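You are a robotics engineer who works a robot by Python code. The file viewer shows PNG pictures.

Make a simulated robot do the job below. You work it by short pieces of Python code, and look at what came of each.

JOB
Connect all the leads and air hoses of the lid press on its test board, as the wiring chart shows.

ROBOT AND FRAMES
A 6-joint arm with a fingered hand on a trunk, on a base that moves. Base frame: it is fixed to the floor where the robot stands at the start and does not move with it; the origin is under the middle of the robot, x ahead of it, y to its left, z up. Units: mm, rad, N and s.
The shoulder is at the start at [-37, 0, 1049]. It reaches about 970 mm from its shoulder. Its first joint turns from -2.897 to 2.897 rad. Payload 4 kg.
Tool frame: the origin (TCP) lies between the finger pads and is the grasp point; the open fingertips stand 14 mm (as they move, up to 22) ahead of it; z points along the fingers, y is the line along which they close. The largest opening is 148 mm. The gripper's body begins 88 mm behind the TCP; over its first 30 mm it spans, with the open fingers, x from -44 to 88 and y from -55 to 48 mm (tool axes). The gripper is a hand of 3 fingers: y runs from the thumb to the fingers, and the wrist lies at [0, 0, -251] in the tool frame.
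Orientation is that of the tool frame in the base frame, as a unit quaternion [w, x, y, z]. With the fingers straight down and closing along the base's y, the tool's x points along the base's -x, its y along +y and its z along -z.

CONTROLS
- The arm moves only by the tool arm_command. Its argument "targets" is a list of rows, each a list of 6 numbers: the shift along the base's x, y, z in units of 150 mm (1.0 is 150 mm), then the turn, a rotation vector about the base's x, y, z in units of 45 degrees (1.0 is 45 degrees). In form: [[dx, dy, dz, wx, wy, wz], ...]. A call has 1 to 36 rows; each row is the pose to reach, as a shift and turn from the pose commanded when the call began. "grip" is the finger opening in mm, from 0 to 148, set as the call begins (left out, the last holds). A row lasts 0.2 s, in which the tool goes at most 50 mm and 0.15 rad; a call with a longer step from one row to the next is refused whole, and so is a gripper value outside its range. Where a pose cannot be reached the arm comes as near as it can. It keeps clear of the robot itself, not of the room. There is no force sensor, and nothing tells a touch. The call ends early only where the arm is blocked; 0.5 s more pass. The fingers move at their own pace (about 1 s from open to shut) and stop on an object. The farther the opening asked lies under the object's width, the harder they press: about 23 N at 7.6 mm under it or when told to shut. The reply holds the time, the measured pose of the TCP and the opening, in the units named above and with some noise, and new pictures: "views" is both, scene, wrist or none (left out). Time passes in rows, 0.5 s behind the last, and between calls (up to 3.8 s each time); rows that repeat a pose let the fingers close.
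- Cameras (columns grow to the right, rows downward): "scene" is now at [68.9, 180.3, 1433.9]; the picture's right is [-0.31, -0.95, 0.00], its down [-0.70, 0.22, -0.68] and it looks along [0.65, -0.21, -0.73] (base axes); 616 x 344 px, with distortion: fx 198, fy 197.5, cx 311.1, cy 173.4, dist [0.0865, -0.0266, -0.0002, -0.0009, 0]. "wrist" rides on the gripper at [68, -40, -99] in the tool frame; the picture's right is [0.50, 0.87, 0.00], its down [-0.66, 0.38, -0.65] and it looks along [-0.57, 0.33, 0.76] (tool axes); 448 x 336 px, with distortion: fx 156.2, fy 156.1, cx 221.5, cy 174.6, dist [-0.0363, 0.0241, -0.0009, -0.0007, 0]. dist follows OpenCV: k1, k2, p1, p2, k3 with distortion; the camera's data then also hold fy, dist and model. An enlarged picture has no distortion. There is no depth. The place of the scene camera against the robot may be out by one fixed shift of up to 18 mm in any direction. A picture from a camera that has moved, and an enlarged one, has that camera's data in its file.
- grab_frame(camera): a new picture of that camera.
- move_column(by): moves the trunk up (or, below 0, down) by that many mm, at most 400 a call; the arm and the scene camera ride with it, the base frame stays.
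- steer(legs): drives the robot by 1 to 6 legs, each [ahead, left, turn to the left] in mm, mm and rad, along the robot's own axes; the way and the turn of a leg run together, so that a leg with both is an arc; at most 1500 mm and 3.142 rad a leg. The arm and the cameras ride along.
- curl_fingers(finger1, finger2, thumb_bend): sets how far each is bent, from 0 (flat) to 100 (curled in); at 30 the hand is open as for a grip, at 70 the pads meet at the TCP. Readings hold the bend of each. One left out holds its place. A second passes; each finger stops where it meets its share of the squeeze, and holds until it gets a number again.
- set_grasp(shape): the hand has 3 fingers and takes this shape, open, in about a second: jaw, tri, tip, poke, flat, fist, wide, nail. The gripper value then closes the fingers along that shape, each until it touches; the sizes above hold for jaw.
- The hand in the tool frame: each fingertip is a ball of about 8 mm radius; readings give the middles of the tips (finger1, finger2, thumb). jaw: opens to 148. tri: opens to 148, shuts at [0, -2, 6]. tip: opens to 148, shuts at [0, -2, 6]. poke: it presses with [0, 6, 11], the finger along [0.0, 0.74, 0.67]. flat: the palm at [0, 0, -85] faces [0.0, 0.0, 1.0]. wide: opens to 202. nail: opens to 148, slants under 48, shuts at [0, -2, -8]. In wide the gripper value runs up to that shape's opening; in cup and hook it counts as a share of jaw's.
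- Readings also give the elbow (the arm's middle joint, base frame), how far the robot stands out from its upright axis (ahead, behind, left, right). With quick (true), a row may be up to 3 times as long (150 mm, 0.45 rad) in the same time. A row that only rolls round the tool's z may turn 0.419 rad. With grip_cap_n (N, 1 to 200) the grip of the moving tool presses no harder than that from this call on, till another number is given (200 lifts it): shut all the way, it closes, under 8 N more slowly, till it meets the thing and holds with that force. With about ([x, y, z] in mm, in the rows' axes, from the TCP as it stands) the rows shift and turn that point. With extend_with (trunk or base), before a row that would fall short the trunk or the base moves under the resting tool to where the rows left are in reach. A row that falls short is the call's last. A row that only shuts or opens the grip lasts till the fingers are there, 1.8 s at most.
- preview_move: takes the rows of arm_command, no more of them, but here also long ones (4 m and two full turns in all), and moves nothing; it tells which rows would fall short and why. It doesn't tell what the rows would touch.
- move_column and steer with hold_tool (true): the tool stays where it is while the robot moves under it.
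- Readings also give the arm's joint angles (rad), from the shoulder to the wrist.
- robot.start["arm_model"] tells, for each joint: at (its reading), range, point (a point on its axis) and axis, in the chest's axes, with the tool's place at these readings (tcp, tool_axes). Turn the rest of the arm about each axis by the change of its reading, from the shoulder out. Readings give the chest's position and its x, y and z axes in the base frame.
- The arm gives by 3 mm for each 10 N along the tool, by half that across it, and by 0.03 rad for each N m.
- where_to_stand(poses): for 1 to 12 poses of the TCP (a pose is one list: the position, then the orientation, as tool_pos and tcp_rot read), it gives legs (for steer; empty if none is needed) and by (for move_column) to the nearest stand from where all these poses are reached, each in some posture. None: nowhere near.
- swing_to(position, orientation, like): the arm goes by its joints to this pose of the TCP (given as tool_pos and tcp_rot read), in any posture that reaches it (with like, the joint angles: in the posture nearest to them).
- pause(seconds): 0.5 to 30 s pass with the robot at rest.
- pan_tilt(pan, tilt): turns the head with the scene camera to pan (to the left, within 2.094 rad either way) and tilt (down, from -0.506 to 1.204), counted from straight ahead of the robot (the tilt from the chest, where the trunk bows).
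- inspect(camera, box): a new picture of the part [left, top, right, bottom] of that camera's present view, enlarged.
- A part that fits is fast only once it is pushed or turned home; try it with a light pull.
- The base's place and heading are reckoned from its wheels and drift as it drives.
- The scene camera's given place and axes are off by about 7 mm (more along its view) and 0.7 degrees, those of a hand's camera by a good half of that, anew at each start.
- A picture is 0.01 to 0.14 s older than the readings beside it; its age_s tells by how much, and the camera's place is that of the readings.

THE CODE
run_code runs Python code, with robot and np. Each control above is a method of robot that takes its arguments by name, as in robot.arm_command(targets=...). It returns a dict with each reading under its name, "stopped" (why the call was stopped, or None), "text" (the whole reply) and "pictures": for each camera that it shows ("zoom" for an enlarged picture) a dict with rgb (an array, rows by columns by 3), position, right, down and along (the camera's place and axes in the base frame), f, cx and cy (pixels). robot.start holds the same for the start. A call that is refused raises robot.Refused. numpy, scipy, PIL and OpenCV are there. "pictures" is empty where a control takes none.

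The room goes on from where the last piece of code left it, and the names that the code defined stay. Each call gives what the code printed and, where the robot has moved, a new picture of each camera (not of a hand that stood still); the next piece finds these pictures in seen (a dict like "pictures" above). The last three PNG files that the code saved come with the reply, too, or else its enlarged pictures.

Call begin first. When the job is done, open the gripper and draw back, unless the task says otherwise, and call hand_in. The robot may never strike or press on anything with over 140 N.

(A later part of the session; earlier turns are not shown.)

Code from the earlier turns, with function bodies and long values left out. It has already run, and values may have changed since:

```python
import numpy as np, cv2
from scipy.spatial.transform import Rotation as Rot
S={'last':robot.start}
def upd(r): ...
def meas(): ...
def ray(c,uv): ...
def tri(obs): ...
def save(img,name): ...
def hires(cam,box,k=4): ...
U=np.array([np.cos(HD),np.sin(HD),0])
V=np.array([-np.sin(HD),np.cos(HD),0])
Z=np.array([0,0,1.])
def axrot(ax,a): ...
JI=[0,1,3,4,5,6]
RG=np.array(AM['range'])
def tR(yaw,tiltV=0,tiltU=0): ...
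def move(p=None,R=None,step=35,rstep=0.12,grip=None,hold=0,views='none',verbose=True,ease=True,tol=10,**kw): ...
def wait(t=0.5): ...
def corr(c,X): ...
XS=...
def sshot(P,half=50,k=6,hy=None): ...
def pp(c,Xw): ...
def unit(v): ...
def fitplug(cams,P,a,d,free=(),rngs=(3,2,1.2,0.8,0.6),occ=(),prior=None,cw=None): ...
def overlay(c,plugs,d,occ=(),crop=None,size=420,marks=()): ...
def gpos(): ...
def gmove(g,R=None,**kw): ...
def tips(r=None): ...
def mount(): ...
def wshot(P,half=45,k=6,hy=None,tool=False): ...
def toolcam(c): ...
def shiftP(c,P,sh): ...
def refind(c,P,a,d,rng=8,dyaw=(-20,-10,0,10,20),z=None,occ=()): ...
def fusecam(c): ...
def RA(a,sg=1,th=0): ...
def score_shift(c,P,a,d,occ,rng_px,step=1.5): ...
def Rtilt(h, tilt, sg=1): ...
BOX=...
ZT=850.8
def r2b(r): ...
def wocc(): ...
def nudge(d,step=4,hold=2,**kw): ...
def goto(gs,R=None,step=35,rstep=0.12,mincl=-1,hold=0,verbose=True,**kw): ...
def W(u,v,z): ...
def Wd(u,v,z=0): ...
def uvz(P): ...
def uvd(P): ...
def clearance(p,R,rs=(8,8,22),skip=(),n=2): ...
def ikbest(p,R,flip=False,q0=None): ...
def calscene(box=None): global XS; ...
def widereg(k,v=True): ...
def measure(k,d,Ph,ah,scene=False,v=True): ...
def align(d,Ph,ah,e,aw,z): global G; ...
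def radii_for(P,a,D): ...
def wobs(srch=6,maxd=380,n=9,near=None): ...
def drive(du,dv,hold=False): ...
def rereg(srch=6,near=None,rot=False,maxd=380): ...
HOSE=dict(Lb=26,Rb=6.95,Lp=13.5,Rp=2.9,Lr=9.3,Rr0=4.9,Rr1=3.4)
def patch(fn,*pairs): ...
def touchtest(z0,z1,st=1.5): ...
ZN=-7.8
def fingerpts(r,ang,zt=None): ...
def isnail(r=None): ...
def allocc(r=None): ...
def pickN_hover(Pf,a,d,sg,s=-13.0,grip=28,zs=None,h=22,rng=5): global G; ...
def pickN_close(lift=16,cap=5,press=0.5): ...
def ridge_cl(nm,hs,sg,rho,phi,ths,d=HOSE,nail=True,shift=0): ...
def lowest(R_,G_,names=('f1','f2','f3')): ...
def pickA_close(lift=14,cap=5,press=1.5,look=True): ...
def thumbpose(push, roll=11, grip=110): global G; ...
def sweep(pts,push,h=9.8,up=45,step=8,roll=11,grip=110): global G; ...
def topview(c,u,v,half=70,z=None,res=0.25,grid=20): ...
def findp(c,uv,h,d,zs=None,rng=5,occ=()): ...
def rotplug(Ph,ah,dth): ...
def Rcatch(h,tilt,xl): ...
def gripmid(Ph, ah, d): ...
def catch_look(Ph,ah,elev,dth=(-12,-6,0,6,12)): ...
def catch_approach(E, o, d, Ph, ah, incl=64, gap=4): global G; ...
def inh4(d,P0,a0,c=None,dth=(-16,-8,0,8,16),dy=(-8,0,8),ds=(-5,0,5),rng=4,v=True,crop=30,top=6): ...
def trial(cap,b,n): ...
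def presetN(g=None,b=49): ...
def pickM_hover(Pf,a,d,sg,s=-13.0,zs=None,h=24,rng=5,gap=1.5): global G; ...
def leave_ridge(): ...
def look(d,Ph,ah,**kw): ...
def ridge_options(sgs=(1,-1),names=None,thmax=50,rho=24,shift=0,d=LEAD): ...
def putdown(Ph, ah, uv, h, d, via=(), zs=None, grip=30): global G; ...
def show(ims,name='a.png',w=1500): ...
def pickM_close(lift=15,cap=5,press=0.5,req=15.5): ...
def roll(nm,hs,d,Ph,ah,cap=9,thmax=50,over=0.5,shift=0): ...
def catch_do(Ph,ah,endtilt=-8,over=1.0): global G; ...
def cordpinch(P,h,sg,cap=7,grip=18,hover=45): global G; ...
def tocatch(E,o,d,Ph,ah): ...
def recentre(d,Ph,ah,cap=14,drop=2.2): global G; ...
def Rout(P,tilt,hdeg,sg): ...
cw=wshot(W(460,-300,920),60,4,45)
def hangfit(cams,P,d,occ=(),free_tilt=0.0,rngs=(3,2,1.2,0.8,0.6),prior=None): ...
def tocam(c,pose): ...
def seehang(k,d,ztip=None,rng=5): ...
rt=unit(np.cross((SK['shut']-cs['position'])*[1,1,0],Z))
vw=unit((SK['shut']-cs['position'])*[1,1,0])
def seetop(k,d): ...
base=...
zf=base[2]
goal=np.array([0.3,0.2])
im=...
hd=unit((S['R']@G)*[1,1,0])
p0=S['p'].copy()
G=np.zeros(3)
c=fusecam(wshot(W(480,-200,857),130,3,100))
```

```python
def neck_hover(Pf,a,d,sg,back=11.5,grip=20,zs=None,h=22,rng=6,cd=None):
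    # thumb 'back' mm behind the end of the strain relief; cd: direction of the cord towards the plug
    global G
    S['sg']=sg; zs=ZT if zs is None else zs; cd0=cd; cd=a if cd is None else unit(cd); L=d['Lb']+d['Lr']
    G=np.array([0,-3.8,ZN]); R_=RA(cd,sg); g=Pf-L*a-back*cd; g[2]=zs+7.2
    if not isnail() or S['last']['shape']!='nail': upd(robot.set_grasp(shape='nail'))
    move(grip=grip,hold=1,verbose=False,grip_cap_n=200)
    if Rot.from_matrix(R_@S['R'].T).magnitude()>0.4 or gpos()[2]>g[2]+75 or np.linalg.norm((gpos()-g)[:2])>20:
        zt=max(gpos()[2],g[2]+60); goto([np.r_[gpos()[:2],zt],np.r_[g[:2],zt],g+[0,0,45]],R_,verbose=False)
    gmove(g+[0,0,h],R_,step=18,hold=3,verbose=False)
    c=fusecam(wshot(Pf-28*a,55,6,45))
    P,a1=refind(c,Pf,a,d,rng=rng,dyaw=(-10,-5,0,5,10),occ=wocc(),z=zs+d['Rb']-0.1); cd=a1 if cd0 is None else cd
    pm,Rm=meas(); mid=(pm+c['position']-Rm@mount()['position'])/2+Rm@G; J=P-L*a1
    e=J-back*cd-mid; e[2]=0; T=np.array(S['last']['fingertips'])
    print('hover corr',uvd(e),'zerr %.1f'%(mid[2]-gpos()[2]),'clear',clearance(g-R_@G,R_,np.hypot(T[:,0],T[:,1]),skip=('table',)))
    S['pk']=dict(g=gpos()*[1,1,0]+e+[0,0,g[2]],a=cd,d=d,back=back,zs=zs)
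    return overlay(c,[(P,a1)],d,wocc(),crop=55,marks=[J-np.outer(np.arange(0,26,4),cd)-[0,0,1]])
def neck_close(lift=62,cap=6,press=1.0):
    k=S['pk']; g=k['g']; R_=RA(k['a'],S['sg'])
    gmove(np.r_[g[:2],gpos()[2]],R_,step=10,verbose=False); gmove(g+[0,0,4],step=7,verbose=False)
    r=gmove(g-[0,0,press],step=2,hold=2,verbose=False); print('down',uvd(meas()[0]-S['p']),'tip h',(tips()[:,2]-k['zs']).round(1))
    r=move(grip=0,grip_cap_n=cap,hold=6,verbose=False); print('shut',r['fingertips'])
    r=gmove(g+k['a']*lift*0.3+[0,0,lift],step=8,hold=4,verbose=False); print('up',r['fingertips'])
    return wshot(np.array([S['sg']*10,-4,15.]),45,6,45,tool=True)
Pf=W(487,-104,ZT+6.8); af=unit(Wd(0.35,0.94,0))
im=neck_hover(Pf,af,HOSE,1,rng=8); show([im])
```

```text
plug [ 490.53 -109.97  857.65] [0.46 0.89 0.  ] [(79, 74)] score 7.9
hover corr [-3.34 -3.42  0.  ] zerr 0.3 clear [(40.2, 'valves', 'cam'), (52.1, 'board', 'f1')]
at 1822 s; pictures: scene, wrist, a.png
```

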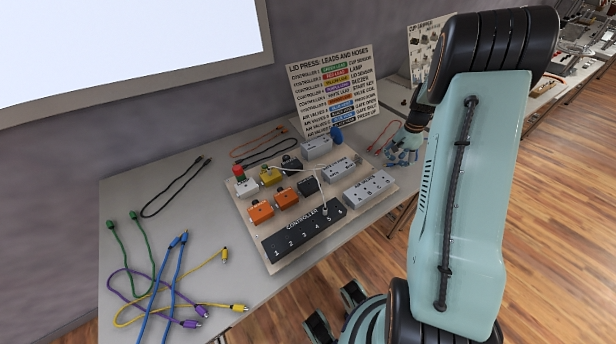

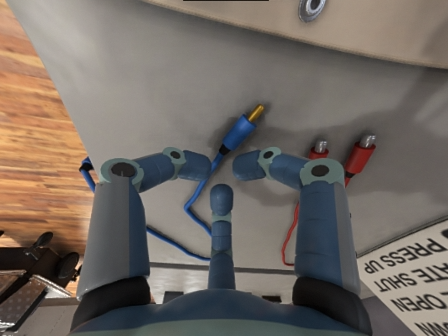

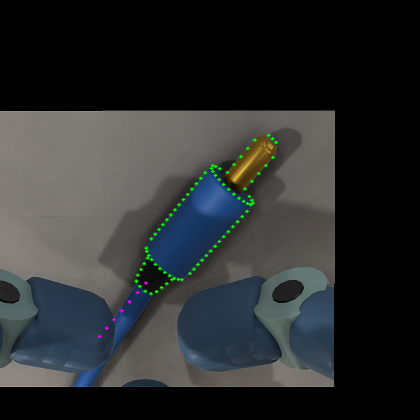

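```python
Pf=W(490.5,-110,ZT+6.8); af=unit(Wd(0.46,0.89,0))
im=neck_hover(Pf,af,HOSE,1,cd=Wd(0.27,0.96,0)); c=neck_close(); show([im,c['rgb']])
```

```text
plug [ 490.73 -110.41  857.65] [0.45 0.89 0.  ] [(81, 75)] score 7.8
hover corr [-1.85 -0.21  0.  ] zerr 0.3 clear [(42.7, 'valves', 'cam'), (52.6, 'board', 'f1')]
down [2.29 0.96 0.6 ] tip h [7.6 6.4 7. ]
shut [[7.8, 6.6, -6.9], [-9.1, 5.0, -8.3], [0.1, -11.8, -7.0]]
up [[7.8, 6.6, -6.9], [-9.2, 6.1, -8.0], [0.1, -11.7, -6.7]]
at 1834 s; pictures: scene, wrist, a.png
```

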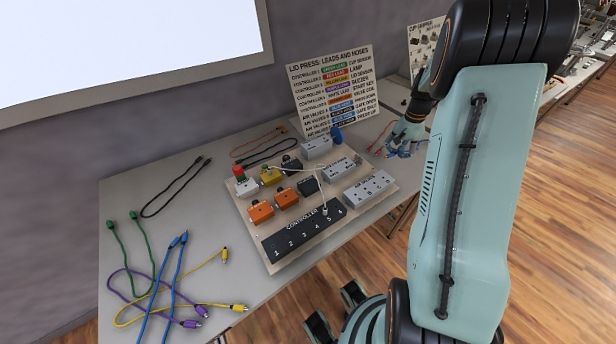

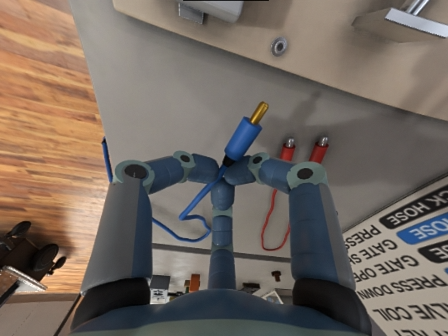

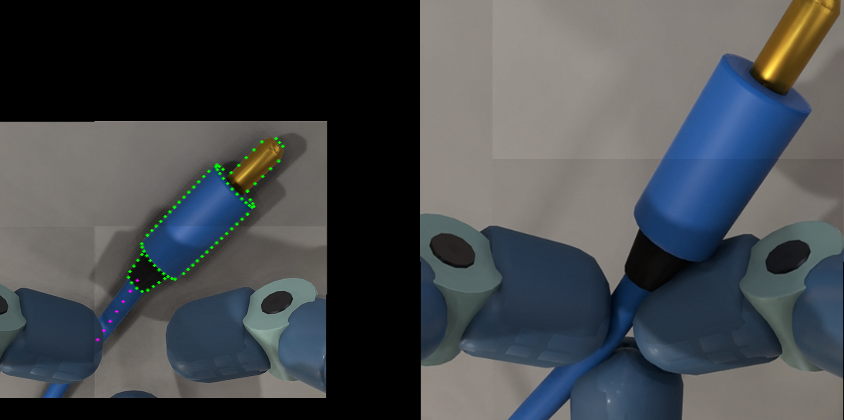

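```python
def freefit(d,P0,a0,c=None,dth=(-10,0,10),dy=(-10,0,10),rng=5,J=None,crop=40,v=True,top=4):
    # plug outside the fingers; J: expected joint in the tool frame
    L=d['Lb']+d['Lr']; J=P0-L*a0 if J is None else J
    c=c or wshot(J+20*a0,50,6,50,tool=True); ct=toolcam(c); occ=allocc(); sc=ct['f']/np.linalg.norm(P0-ct['position']); cands=[]; vr=unit(J-ct['position'])
    b1=np.array([0,1.,0]); b1=unit(b1-(b1@a0)*a0); b2=np.cross(a0,b1)
    for t in dth:
        for y in dy:
            a=unit(a0+np.tan(np.radians(t))*b2+np.tan(np.radians(y))*b1); P=J+L*a; v_,sh=score_shift(ct,P,a,d,occ,rng*sc,2.5); cands.append((v_,shiftP(ct,P,sh),a))
    cands.sort(key=lambda x:-x[0]); best=None
    for v_,P,a in cands[:top]:
        P,a,_,info=fitplug([ct],P,a,d,occ=occ,prior=lambda P_,a_:[((P_-L*a_-J)@vr)*0.15],rngs=(2,1.2,0.7)); v_,_=score_shift(ct,P,a,d,occ,0)
        if best is None or v_>best[0]: best=(v_,P,a,info)
    v_,P,a,info=best; S['score']=v_
    if v: print('J',(P-L*a).round(1),'a',a.round(2),'world',uvd(meas()[1]@a).round(2),info,'sc %.1f'%v_,S['last']['fingertips'])
    return P,a,overlay(ct,[(P,a)],d,occ,crop=crop)
Ph,ah,im0=freefit(HOSE,np.array([46.,-3,-7]),np.array([1.,0,0])); ims=[im0]
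L=HOSE['Lb']+HOSE['Lr']; G=Ph-L*ah; xl=unit(ah*[1,1,0]); E=W(450,-42.4,899.6); hz=41
R_=Rcatch(V,62,xl); tip=R_@(Ph+13.5*ah-G); print(tip,clearance(E+hz*Z-R_@G,R_,(10,10,12)),ikbest(E+hz*Z-R_@G,R_))
R_=Rcatch(V,50,xl); print(clearance(E+hz*Z-R_@G,R_,(10,10,12)),clearance(E+32*Z-35*V-R_@G,R_,(10,10,12)),ikbest(E+hz*Z-R_@G,R_)); show(ims)
```

```text
J [11.3 -2.7 -6. ] a [ 1.   -0.05  0.04] world [ 0.23  0.97 -0.04] [(72, 69)] sc 8.1 [[7.8, 6.6, -6.9], [-9.2, 6.1, -8.0], [0.1, -11.7, -6.7]]
[  5.38  20.36 -44.02] [(10.8, 'valves', 'cam'), (47.0, 'board', 'cam')] (array([ 0.33,  0.23,  0.  ,  2.39, -1.68,  0.95,  1.22]), np.float64(1.7681761585112721e-15), np.float64(0.17993463687545574))
[(27.6, 'valves', 'f1'), (57.2, 'gate', 'f1')] [(19.9, 'valves', 'f1'), (54.7, 'gplate', 'f1')] (array([ 0.43,  0.14,  0.  ,  2.34, -1.49,  0.71,  0.94]), np.float64(1.4049114457321189e-15), np.float64(0.2292507634212))
at 1834 s; pictures: a.png
```

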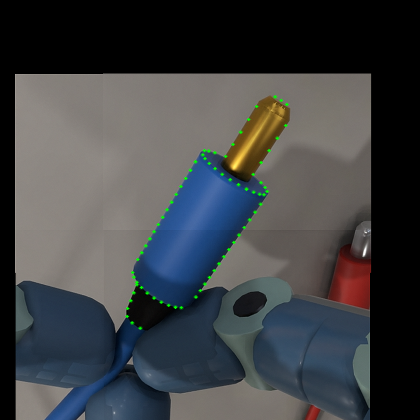

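```python
hz=29; R_=Rcatch(V,48,xl)
goto([W(455,-110,945),E-V*42+hz*Z],R_,step=14,rstep=0.1)
gmove(E-V*7.5+hz*Z,step=6,verbose=False)
gmove(E-V*6.5+hz*Z,Rcatch(V,0,xl),rstep=0.08,hold=2,verbose=False)
Ph,ah,im1=freefit(HOSE,G+L*Z,Z)
nudge(-V*6+[0,0,35],step=8,hold=6)
Ph,ah,im2=freefit(HOSE,Ph,ah); show([im1,im2])
```

```text
at [450.  -84.4 928.6] err [ 2.43 -0.07  0.04] grip 4.0 q [ 0.54  0.21  0.    2.27 -1.53  0.61  0.9 ]
J [ 9.9 -1.2 -7.5] a [-0.22 -0.02  0.97] world [-0.03 -0.22 -0.98] [(23, 12)] sc 1.5 [[7.4, 5.4, -10.1], [-6.0, 2.4, -8.8], [0.5, -10.6, -6.2]]
J [ 8.2 -5.8 -6.8] a [-0.18 -0.25  0.95] world [-0.25 -0.17 -0.95] [(25, 19)] sc 2.7 [[7.4, 5.4, -10.1], [-6.0, 2.4, -8.8], [0.5, -10.6, -6.2]]
at 1851 s; pictures: scene, wrist, a.png
```

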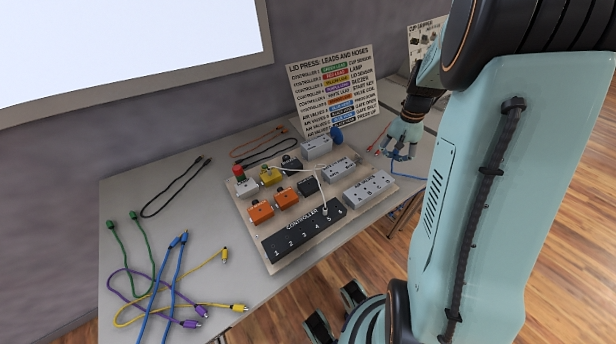

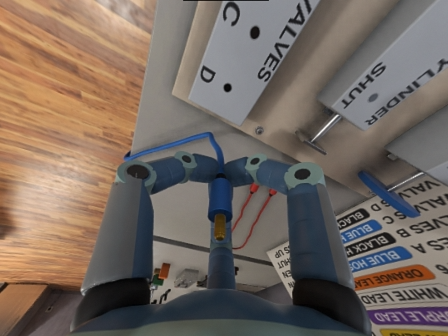

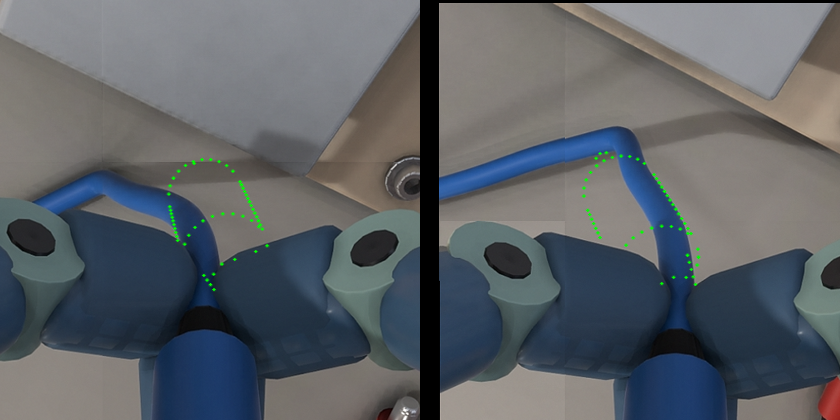

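```python
G=np.array([0,0,ZN]); goto([W(440,-110,960)],hold=2,step=15)
cs=sshot(W(420,-230,850),70,5,55); save(cs['rgb'],'a.png')
c=fusecam(wshot(W(400,-230,850),110,3,90)); save(topview(c,420,-230,half=170,res=0.5,grid=50,z=ZT),'b.png')
```

```text
at [ 440. -110.  960.] err [ 1.9  1.  -0.2] grip 0.4 q [ 0.95  0.32  0.    1.76  0.18  0.96 -1.  ]
at 1853 s; pictures: scene, wrist, a.png, b.png
```

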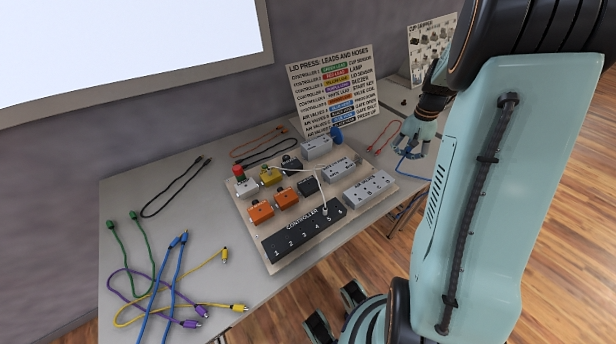

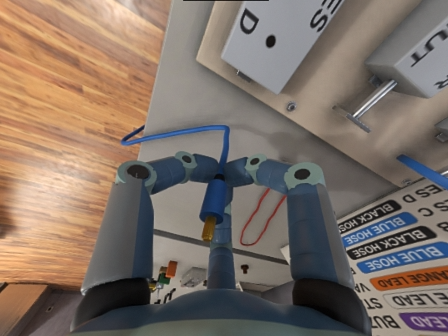

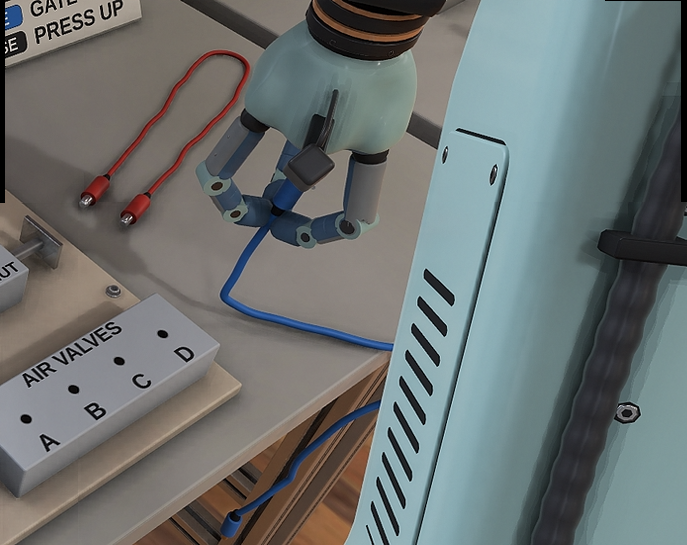

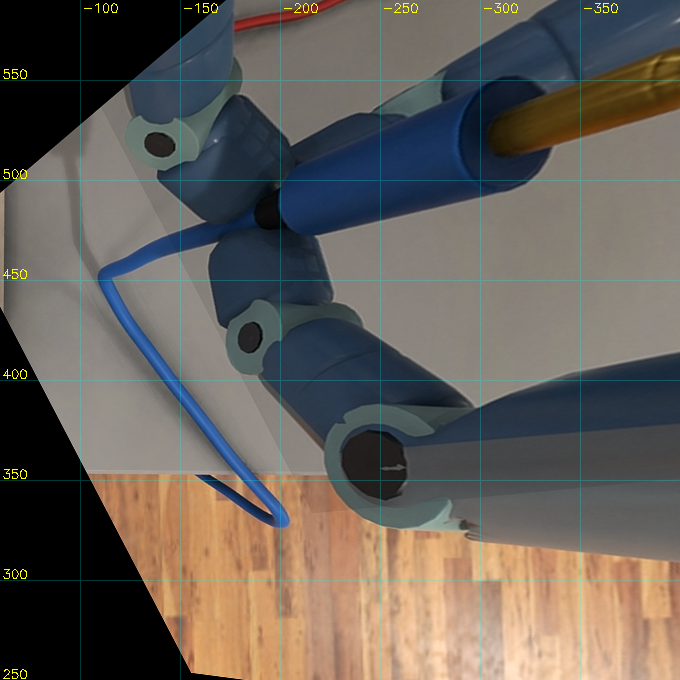

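```python
move(grip_cap_n=9,hold=1,verbose=False)
goto([W(400,-160,1060),W(400,-190,1180)],step=14,hold=2); c0=robot.grab_frame(camera='scene')['pictures']['scene']; print(S['last']['fingertips'])
P=W(440,-210,1400); hd=np.degrees(np.arctan2(S['R'][:,0]@V,S['R'][:,0]@U)); goto([P],Rout(P,42,hd,1),step=14,rstep=0.05,hold=8); print(S['last']['fingertips'])
save(c0['rgb'],'a.png')
```

```text
at [ 400. -190. 1180.] err [2.9  0.13 0.9 ] grip 0.0 q [ 1.17  0.36  0.    1.08  0.17  1.62 -1.11]
[[6.6, 6.0, -7.4], [-6.0, 2.4, -8.8], [0.5, -9.7, -5.7]]
at [ 440. -210. 1400.] err [2.47 0.46 1.3 ] grip 0.0 q [ 1.23  0.12  0.    0.95  0.29  1.27 -1.09]
[[6.6, 6.0, -7.4], [-6.0, 2.4, -8.8], [0.5, -9.7, -5.7]]
at 1866 s; pictures: scene, wrist, a.png
```

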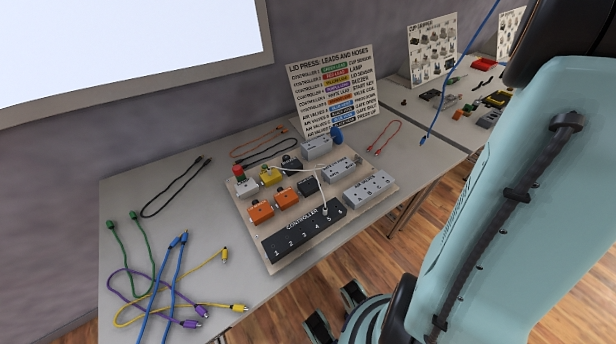

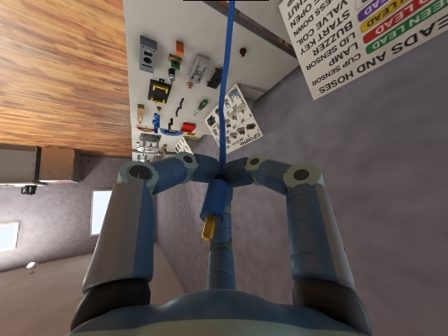

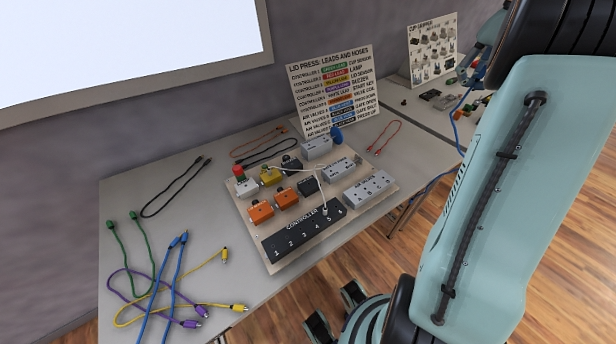

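```python
P=W(630,-130,1380); goto([P],Rout(P,42,hd,1),step=16,rstep=0.05,hold=8)
cs=sshot(W(670,-190,930),50,5,45); save(cs['rgb'],'a.png')
```

```text
at [ 630. -130. 1380.] err [3.05 0.1  1.5 ] grip 0.0 q [ 0.83  0.29  0.    0.68  0.2   1.31 -0.7 ]
at 1877 s; pictures: scene, wrist, a.png
```

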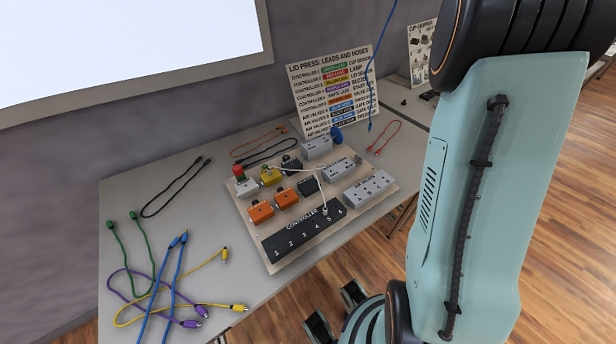

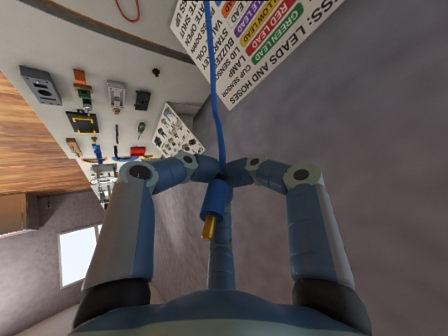

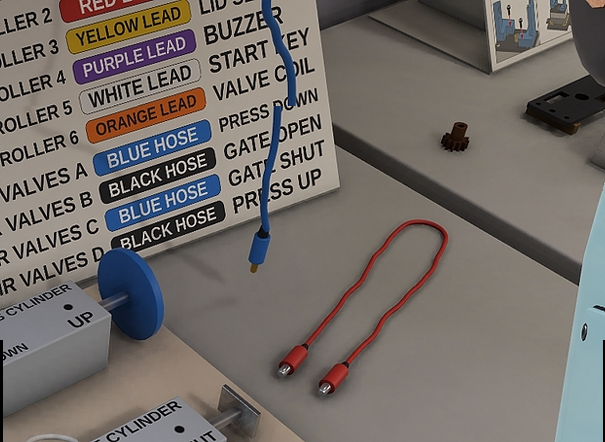

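```python
P=W(590,-200,1250); goto([W(635,-135,1340),P],Rout(P,25,hd,1),step=14,rstep=0.05)
goto([W(500,-250,1100),W(410,-200,970)],RA(Wd(0.3,1,0),1),step=14,rstep=0.05,hold=3)
cs=sshot(W(520,-200,870),75,4,60); save(cs['rgb'],'a.png')
```

```text
at [ 590. -200. 1250.] err [ 3.17  2.51 -0.33] grip 0.0 q [ 0.92  0.46  0.    0.73  0.18  1.42 -0.82]
at [ 410. -200.  970.] err [ 2.49 -0.15  0.1 ] grip 0.0 q [ 1.09  0.47  0.    1.51  0.18  1.08 -0.89]
at 1892 s; pictures: scene, wrist, a.png
```

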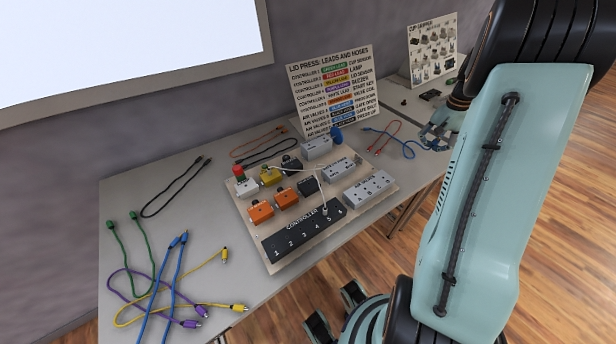

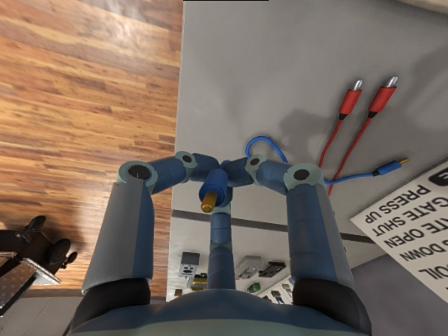

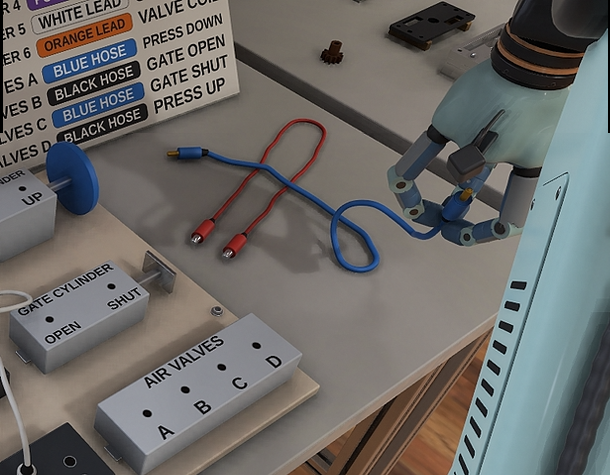

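```python
goto([W(360,-175,920),W(335,-165,880)],step=12,hold=3)
cs=sshot(W(470,-190,870),75,4,60); save(cs['rgb'],'a.png')
```

```text
at [ 335. -165.  880.] err [ 3.26  0.25 -0.1 ] grip 0.0 q [ 1.17  0.46  0.    1.86  0.25  0.76 -1.06]
at 1896 s; pictures: scene, wrist, a.png
```

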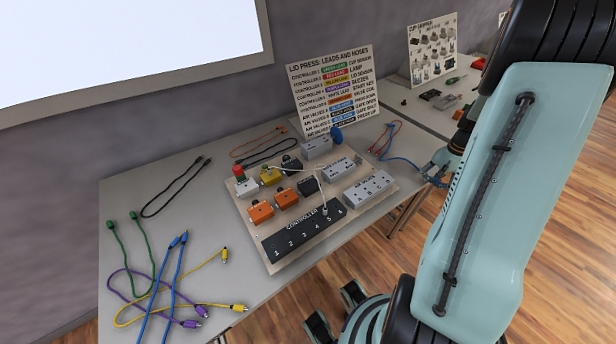

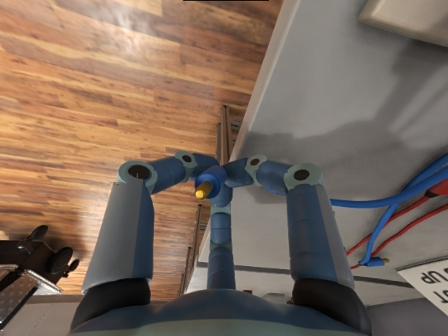

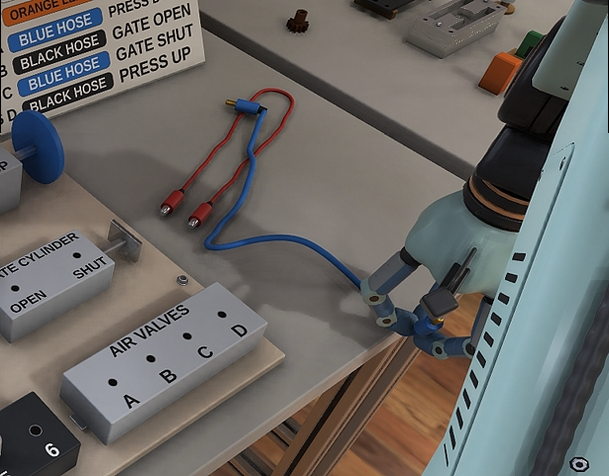

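```python
move(grip=110,grip_cap_n=200,hold=6,verbose=False); nudge([0,0,70],step=14,hold=3)
cs=sshot(W(440,-180,860),70,4,60); save(cs['rgb'],'a.png')
```

```text
at 1900 s; pictures: scene, wrist, a.png
```

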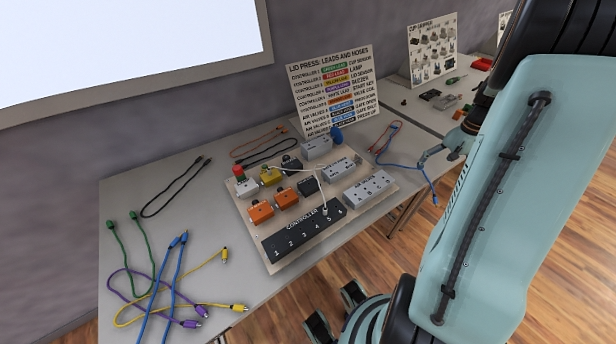

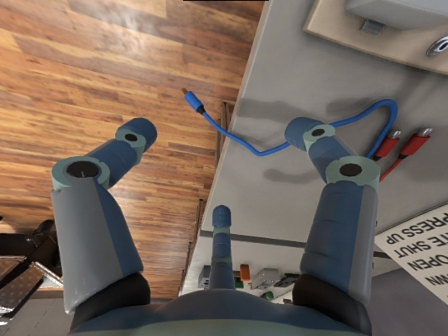

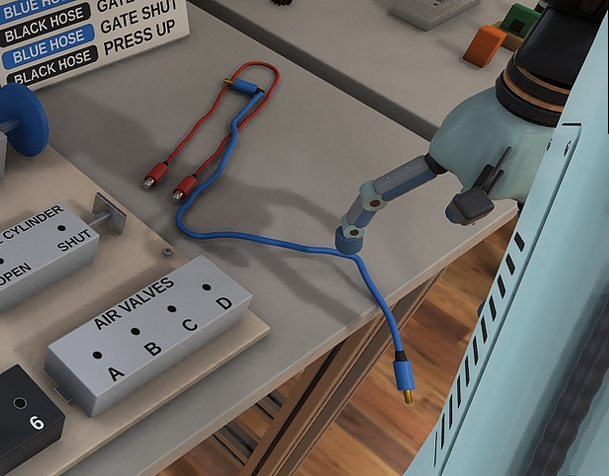

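```python
wait(4); upd(robot.set_grasp(shape='jaw')); move(grip=90,hold=2,verbose=False)
cs=sshot(W(300,-140,840),30,6,26); cw=fusecam(wshot(W(300,-140,840),45,6,35)); save(np.hstack([cs['rgb'][:380,:500],cw['rgb'][:380,:540]]),'a.png'); print(cs['rgb'].shape,cw['rgb'].shape)
```

```text
Traceback (most recent call last):
  File "code234", line 2, in <module>
    cs=sshot(W(300,-140,840),30,6,26); cw=fusecam(wshot(W(300,-140,840),45,6,35)); save(np.hstack([cs['rgb'][:380,:500],cw['rgb'][:380,:540]]),'a.png'); print(cs['rgb'].shape,cw['rgb'].shape)
                                                                                        ~~~~~~~~~^^^^^^^^^^^^^^^^^^^^^^^^^^^^^^^^^^^^^^^^^^^^^
ValueError: all the input array dimensions except for the concatenation axis must match exactly, but along dimension 0, the array at index 0 has size 336 and the array at index 1 has size 380
at 1907 s; pictures: scene, wrist, 3137_zoom.png, 3138_zoom.png, 3139_zoom.png
```

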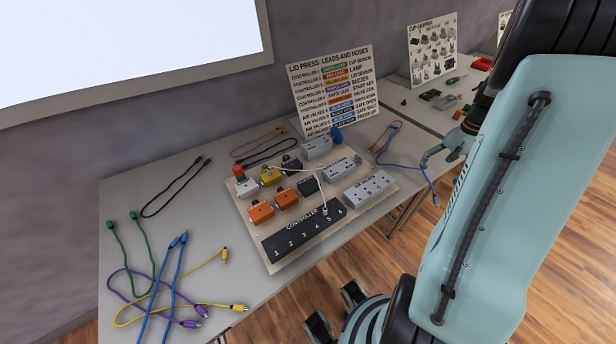

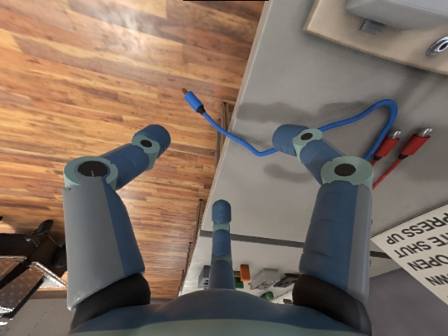

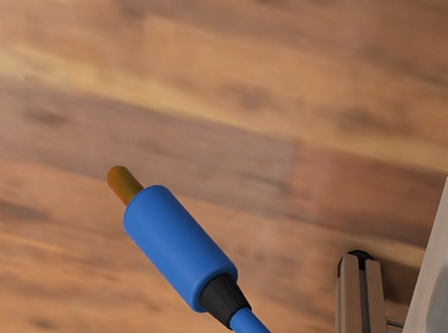

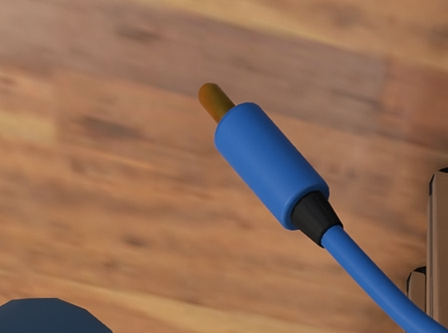

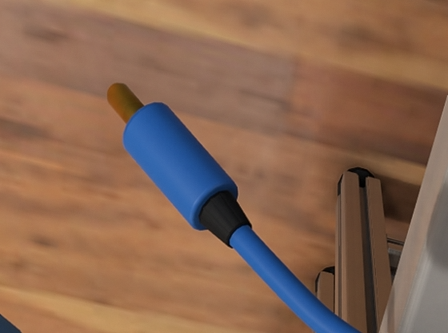

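```python
c0=robot.grab_frame(camera='scene')['pictures']['scene']
cF=corr(hires('scene',[100,60,520,344],3),XS)
save(cF['rgb'],'b.png')
show([cs['rgb'],cw['rgb']])
print(uvz(meas()[0]),S['last']['fingertips'],S['last']['joint angles'])
print(BOX)
```

```text
[ 339.27 -163.3   941.6 ] [[45.4, 26.0, 6.3], [-45.5, 25.9, 5.5], [0.0, -52.3, 6.1]] [1.19, 0.353, 0.0, 1.803, 0.213, 0.932, -1.028]
{'ctrl': (411.5, 470, 167, 423, 899.6), 'valves': (410.5, 468, -42.4, 134, 899.6), 'gate': (537, 590, 16, 134, 900.3), 'press': (676, 730, 16, 134, 922), 'grod': (557, 569, -22, 16, 888), 'gplate': (541, 583, -26, -19, 903), 'prod': (697, 709, -22, 16, 905), 'disc': (660, 746, -30, -17, 953), 'tower': (705, 735, 366, 398, 950), 'button': (706, 735, 280, 308, 901), 'buzzer': (706, 735, 190, 218, 899), 's1': (590, 612, 373, 394, 888), 's2': (590, 612, 284, 305, 888), 'board': (390, 750, -57.5, 437, 863.4), 'table': (352, 1020, -410, 785, 851.0), 'chart': (765, 900, -365, 60, 1200), 'lid': (np.float64(538.1974970864158), np.float64(590.1974970864158), np.float64(351.70002215985903), np.float64(415.70002215985903), 894.5), 'cup': (np.float64(537.9383275809145), np.float64(589.9383275809145), np.float64(262.296748242474), np.float64(326.296748242474), 894.5), 'coil': (np.float64(537.8842345230801), np.float64(589.8842345230801), np.float64(172.62731188611934), np.float64(236.62731188611934), 894.5), 'lamp': (np.float64(652.6827643475539), np.float64(704.6827643475539), np.float64(351.3419639285586), np.float64(415.3419639285586), 894.5), 'key': (np.float64(652.5258234410126), np.float64(704.5258234410126), np.float64(261.7859210224968), np.float64(325.7859210224968), 894.5), 'buzz': (np.float64(652.1785702158452), np.float64(704.1785702158452), np.float64(172.11874528079474), np.float64(236.11874528079474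), 894.5)}
at 1907 s; pictures: b.png, a.png
```

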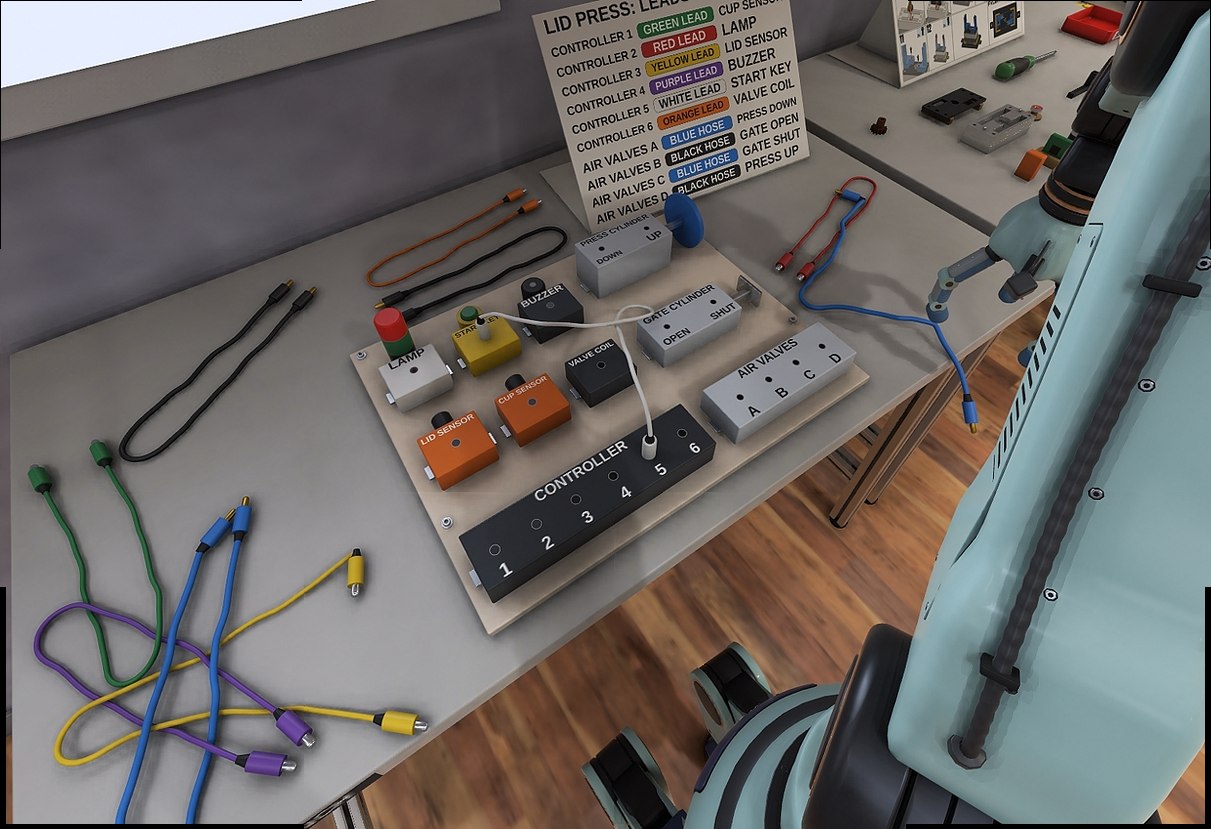

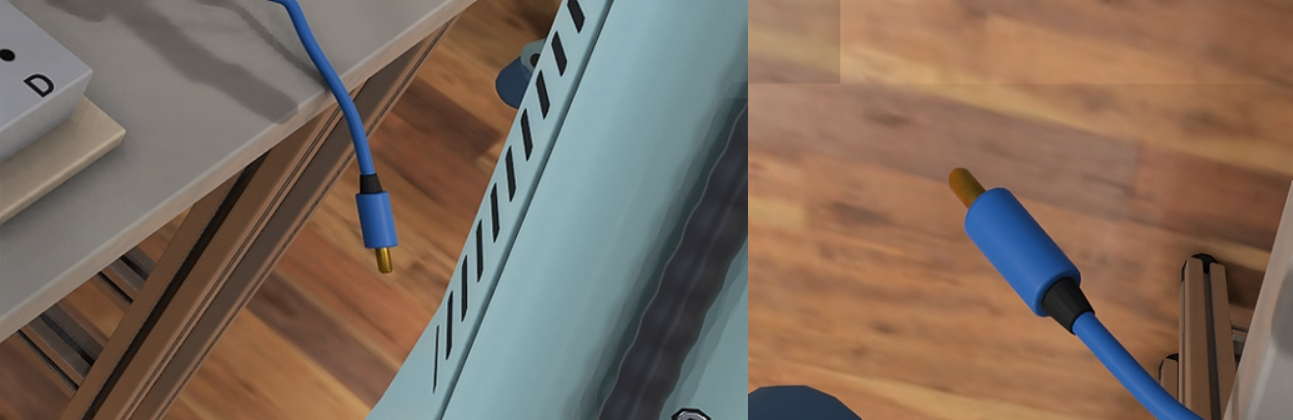

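```python
k1=cs['rgb'].shape[0]/420; w1=int(cs['rgb'].shape[1]/k1); k2=cw['rgb'].shape[0]/420
print(cs['rgb'].shape,cw['rgb'].shape,w1)
Pf,e1=tri([(cs,np.array([380,243])*k1),(cw,np.array([985-w1,207])*k2)])
Pr,e2=tri([(cs,np.array([372,196])*k1),(cw,np.array([1058-w1,290])*k2)])
print(uvz(Pf),e1,uvz(Pr),e2,np.linalg.norm(Pf-Pr))
d=HOSE
P,a,_,info=fitplug([cs,cw],Pf,unit(Pf-Pr),d,rngs=(4,3,2,1.2,0.8))
print(uvz(P),uvd(a),info)
show([overlay(c,[(P,a)],d,crop=40) for c in (cs,cw)])
```

```text
(336, 599, 3) (427, 555, 3) 748
[ 290.54 -146.32  814.82] [1.56, 1.56] [ 308.52 -157.76  823.9 ] [0.47, 0.47] 23.165476542601613
[ 291.76 -152.51  806.47] [-0.73  0.34 -0.59] [(83, 74), (52, 37)]
at 1907 s; pictures: a.png
```

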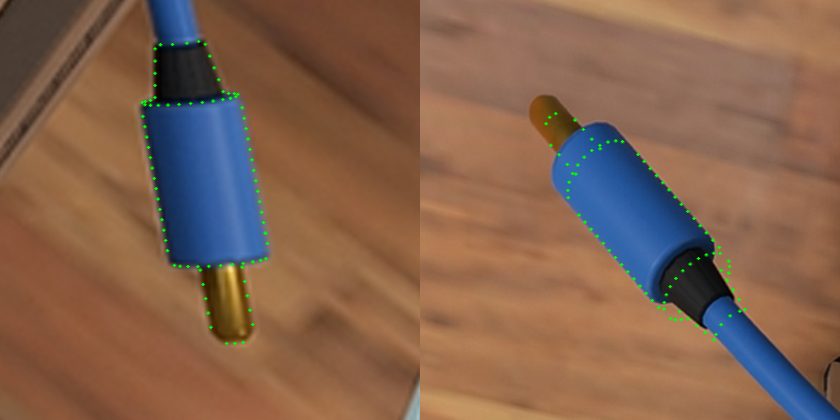

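```python
print(RG, JI)
def airfit(cams,P,a,d,occs=None,rng=6,dang=(-10,0,10),v=True):
    # cams[0] is trusted, the others may be shifted across their view
    occs=occs or [()]*len(cams); cams=[dict(c) for c in cams]; a=unit(a); obs=[]; planes=[]
    for c,occ in zip(cams,occs):
        sc=c['f']/np.linalg.norm(P-c['position']); vr=unit(P-c['position']); b1=unit(np.cross(a,vr)); best=None
        for t in dang:
            a_=unit(a+np.tan(np.radians(t))*b1); P_=P-13*a+13*a_; v_,sh=score_shift(c,P_,a_,d,occ,rng*sc,max(1,sc*0.4))
            if best is None or v_>best[0]: best=(v_,shiftP(c,P_,sh),a_)
        P0,a0=best[1:]
        P1,a1,_,info=fitplug([c],P0,a0,d,occ=occ,prior=lambda P_,a_:[((P_-P0)@vr)*0.1,((a_-a0)@vr)*2],rngs=(2,1.5,1,0.7))
        obs.append((c,P1,a1))
    M,e=tri([(c,pp(c,P1-13*a1)[0]) for c,P1,a1 in obs]); o,dr=ray(obs[0][0],pp(obs[0][0],obs[0][1]-13*obs[0][2])[0]); M=o+dr*((M-o)@dr)
    for c,P1,a1 in obs[1:]:
        o,dr=ray(c,pp(c,P1-13*a1)[0]); c['position']=c['position']+(M-o)-dr*((M-o)@dr)
    a=unit(sum(o[2] for o in obs)); P,a,_,info=fitplug(cams,M+13*a,a,d,occ=occs[0],rngs=(2,1.5,1,0.7))
    if v: print('air',uvz(P),uvd(a).round(2),'pitch %.0f'%np.degrees(np.arcsin(-a[2])),e,info)
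    return P,a,np.hstack([overlay(c,[(P,a)],d,occ,crop=38) for c,occ in zip(cams,occs)])
P,a,im=airfit([cw,cs],Pf,unit(Pf-Pr),d); show([im])
```

```text
[[-2.86  2.86]
 [-1.47  2.06]
 [ 0.    0.  ]
 [ 0.03  2.57]
 [-2.86  2.86]
 [-2.01  2.01]
 [-3.    3.  ]] [0, 1, 3, 4, 5, 6]
air [ 289.52 -149.28  810.87] [-0.73  0.34 -0.6 ] pitch 37 [0.96, 0.96] [(79, 69), (83, 72)]
at 1907 s; pictures: a.png
```

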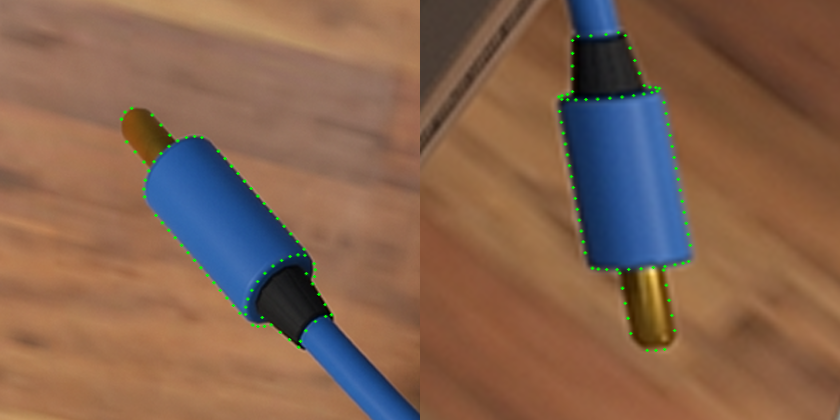

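```python
def Rgrip(a,tilt,yaw,side=0):
    # tool z tilted from straight down towards the plug's heading; yaw 0: thumb on the pin side
    h=unit(a*[1,1,0]); z=-Z*np.cos(np.radians(tilt))+h*np.sin(np.radians(tilt)); z=axrot(h,np.radians(side))@z
    y=-(h-z*(h@z)); y=unit(y); R_=np.array([np.cross(y,z),y,z]).T
    return axrot(z,np.radians(yaw))@R_
g=P-16*a; Gt=np.array([0,0,6.])
for tilt in (20,30,40,50):
  for yaw in (0,120,-120,60,-60,180):
    R_=Rgrip(a,tilt,yaw); p=g-R_@Gt; q,e,m=ikbest(p,R_)
    print(tilt,yaw,'th %.0f'%np.degrees(np.arcsin(a@R_[:,2])),'ok' if e<2e-3 else 'NO','m %.2f'%m,q.round(2),clearance(p,R_,(22,22,24),n=1),clearance(p,R_,(14,14,14),n=1))
```

```text
20 0 th 57 ok m 0.85 [ 1.09  0.64  0.    1.71 -0.07  0.98 -0.63] [(-7.7, 'table', 'f1')] [(-4.7, 'table', 'f1')]
20 120 th 57 ok m 0.85 [ 1.09  0.64  0.    1.71 -0.07  0.98  1.46] [(-8.9, 'table', 'f3')] [(-4.7, 'table', 'f3')]
20 -120 th 57 ok m 0.27 [ 1.09  0.64  0.    1.71 -0.07  0.98 -2.73] [(-7.7, 'table', 'f2')] [(-4.7, 'table', 'f2')]
20 60 th 57 ok m 0.85 [ 1.09  0.64  0.    1.71 -0.07  0.98  0.41] [(-9.8, 'table', 'f1')] [(-9.8, 'table', 'f1')]
20 -60 th 57 ok m 0.85 [ 1.09  0.64  0.    1.71 -0.07  0.98 -1.68] [(-9.8, 'table', 'f2')] [(-9.8, 'table', 'f2')]
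20 180 th 57 ok m 0.49 [ 1.09  0.64  0.    1.71 -0.07  0.98  2.51] [(-9.8, 'table', 'f3')] [(-9.8, 'table', 'f3')]
30 0 th 67 ok m 0.83 [ 1.04  0.73  0.    1.58 -0.16  1.17 -0.55] [(-9.8, 'table', 'f1')] [(-9.8, 'table', 'f1')]
30 120 th 67 ok m 0.83 [ 1.04  0.73  0.    1.58 -0.16  1.17  1.55] [(-9.8, 'table', 'f3')] [(-9.8, 'table', 'f3')]
30 -120 th 67 ok m 0.36 [ 1.04  0.73  0.    1.58 -0.16  1.17 -2.64] [(-9.8, 'table', 'f2')] [(-9.8, 'table', 'f2')]
30 60 th 67 ok m 0.83 [ 1.04  0.73  0.    1.58 -0.16  1.17  0.5 ] [(-10.0, 'table', 'f1')] [(-10.0, 'table', 'f1')]
30 -60 th 67 ok m 0.83 [ 1.04  0.73  0.    1.58 -0.16  1.17 -1.59] [(-10.0, 'table', 'f2')] [(-10.0, 'table', 'f2')]
30 180 th 67 ok m 0.41 [ 1.04  0.73  0.    1.58 -0.16  1.17  2.6 ] [(-10.0, 'table', 'f3')] [(-10.0, 'table', 'f3')]
40 0 th 77 ok m 0.64 [ 1.    0.84  0.    1.43 -0.23  1.37 -0.49] [(-10.0, 'table', 'f1')] [(-9.8, 'table', 'f1')]
40 120 th 77 ok m 0.64 [ 1.    0.84  0.    1.43 -0.23  1.37  1.6 ] [(-20.3, 'table', 'cam')] [(-20.3, 'table', 'cam')]
40 -120 th 77 ok m 0.41 [ 1.    0.84  0.    1.43 -0.23  1.37 -2.59] [(-10.0, 'table', 'f2')] [(-9.8, 'table', 'f2')]
40 60 th 77 ok m 0.64 [ 1.    0.84  0.    1.43 -0.23  1.37  0.55] [(-10.0, 'table', 'f1')] [(-10.0, 'table', 'f1')]
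40 -60 th 77 ok m 0.64 [ 1.    0.84  0.    1.43 -0.23  1.37 -1.54] [(-10.0, 'table', 'f2')] [(-10.0, 'table', 'f2')]
40 180 th 77 ok m 0.36 [ 1.    0.84  0.    1.43 -0.23  1.37  2.65] [(-10.0, 'table', 'f3')] [(-10.0, 'table', 'f3')]
50 0 th 87 ok m 0.44 [ 0.97  0.95  0.    1.28 -0.29  1.56 -0.47] [(-10.0, 'table', 'f1')] [(-10.0, 'table', 'f1')]
50 120 th 87 ok m 0.44 [ 0.97  0.95  0.    1.28 -0.29  1.56  1.63] [(-21.0, 'table', 'cam')] [(-21.0, 'table', 'cam')]
50 -120 th 87 ok m 0.44 [ 0.97  0.95  0.    1.28 -0.29  1.56 -2.56] [(-10.0, 'table', 'f2')] [(-10.0, 'table', 'f2')]
50 60 th 87 ok m 0.44 [ 0.97  0.95  0.    1.28 -0.29  1.56  0.58] [(-11.6, 'table', 'cam')] [(-11.6, 'table', 'cam')]
50 -60 th 87 ok m 0.44 [ 0.97  0.95  0.    1.28 -0.29  1.56 -1.52] [(-10.0, 'table', 'f2')] [(-10.0, 'table', 'f2')]
50 180 th 87 ok m 0.33 [ 0.97  0.95  0.    1.28 -0.29  1.56  2.67] [(-12.5, 'table', 'cam')] [(-12.5, 'table', 'cam')]
at 1907 s; pictures: none, as the robot has not moved
```

```python
g=P-13*a
for sg in (1,-1):
  for tl in (0,-8):
    R_=Rtilt(unit(a*[1,1,0]),-tl,sg); p=g-R_@Gt; q,e,m=ikbest(p,R_)
    print(sg,tl,uvd(R_[:,2]).round(2),'th %.0f'%np.degrees(np.arcsin(a@R_[:,2])),'ok' if e<2e-3 else 'NO','m %.2f'%m,q.round(2),clearance(p,R_,(26,26,26),n=1),clearance(p,R_,(16,16,16),n=1))
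print(uvd(S['R'][:,0]),uvz(g))
```

```text
1 0 [ 0.  0. -1.] th 37 ok m 0.41 [ 1.22  0.51  0.    1.97  0.29  0.62 -2.59] [(-1.9, 'table', 'f2')] [(2.8, 'table', 'f2')]
1 -8 [ 0.13 -0.06 -0.99] th 29 ok m 0.10 [ 1.27  0.48  0.    2.06  0.58  0.52 -2.9 ] [(4.8, 'table', 'f2')] [(9.4, 'table', 'f2')]
-1 0 [ 0.  0. -1.] th 37 ok m 0.59 [1.22 0.51 0.   1.97 0.29 0.62 0.55] [(15.7, 'table', 'f1')] [(18.8, 'table', 'f1')]
-1 -8 [ 0.13 -0.06 -0.99] th 29 ok m 0.51 [1.27 0.48 0.   2.06 0.58 0.52 0.24] [(22.5, 'table', 'f1')] [(25.6, 'table', 'f1')]
[0.29 0.96 0.  ] [ 299.   -153.64  818.62]
at 1907 s; pictures: none, as the robot has not moved
```

```python
G=np.array([0,0,6.]); S['sg']=-1; R_=RA(a,-1)
move(grip=42,hold=2,verbose=False)
goto([np.r_[g[:2],gpos()[2]],g+[0,0,35]],R_,hold=2)
c1=fusecam(wshot(P-10*a,45,6,40))
P1,a1,im=airfit([c1,cs],P,a,d,occs=[wocc(),()])
P2,a2,im2=airfit([c1,cw],P,a,d,occs=[wocc(),()])
show([im,im2]); print(S['last']['fingertips'],uvz(meas()[0]+meas()[1]@G))
```

```text
at [ 299.   -153.64  853.62] err [ 2.06  0.28 -0.42] grip 42.5 q [1.23 0.44 0.   1.96 0.27 0.69 0.57]
air [ 289.3  -148.88  812.82] [-0.73  0.34 -0.59] pitch 36 [1.24, 1.24] [(70, 53), (67, 57)]
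air [ 289.84 -148.95  813.35] [-0.73  0.33 -0.6 ] pitch 37 [0.18, 0.18] [(68, 51), (21, 20)]
[[25.0, 13.8, 6.3], [-25.2, 14.7, 5.9], [0.3, -29.2, 6.2]] [ 300.95 -152.85  853.2 ]
at 1913 s; pictures: scene, wrist, a.png
```

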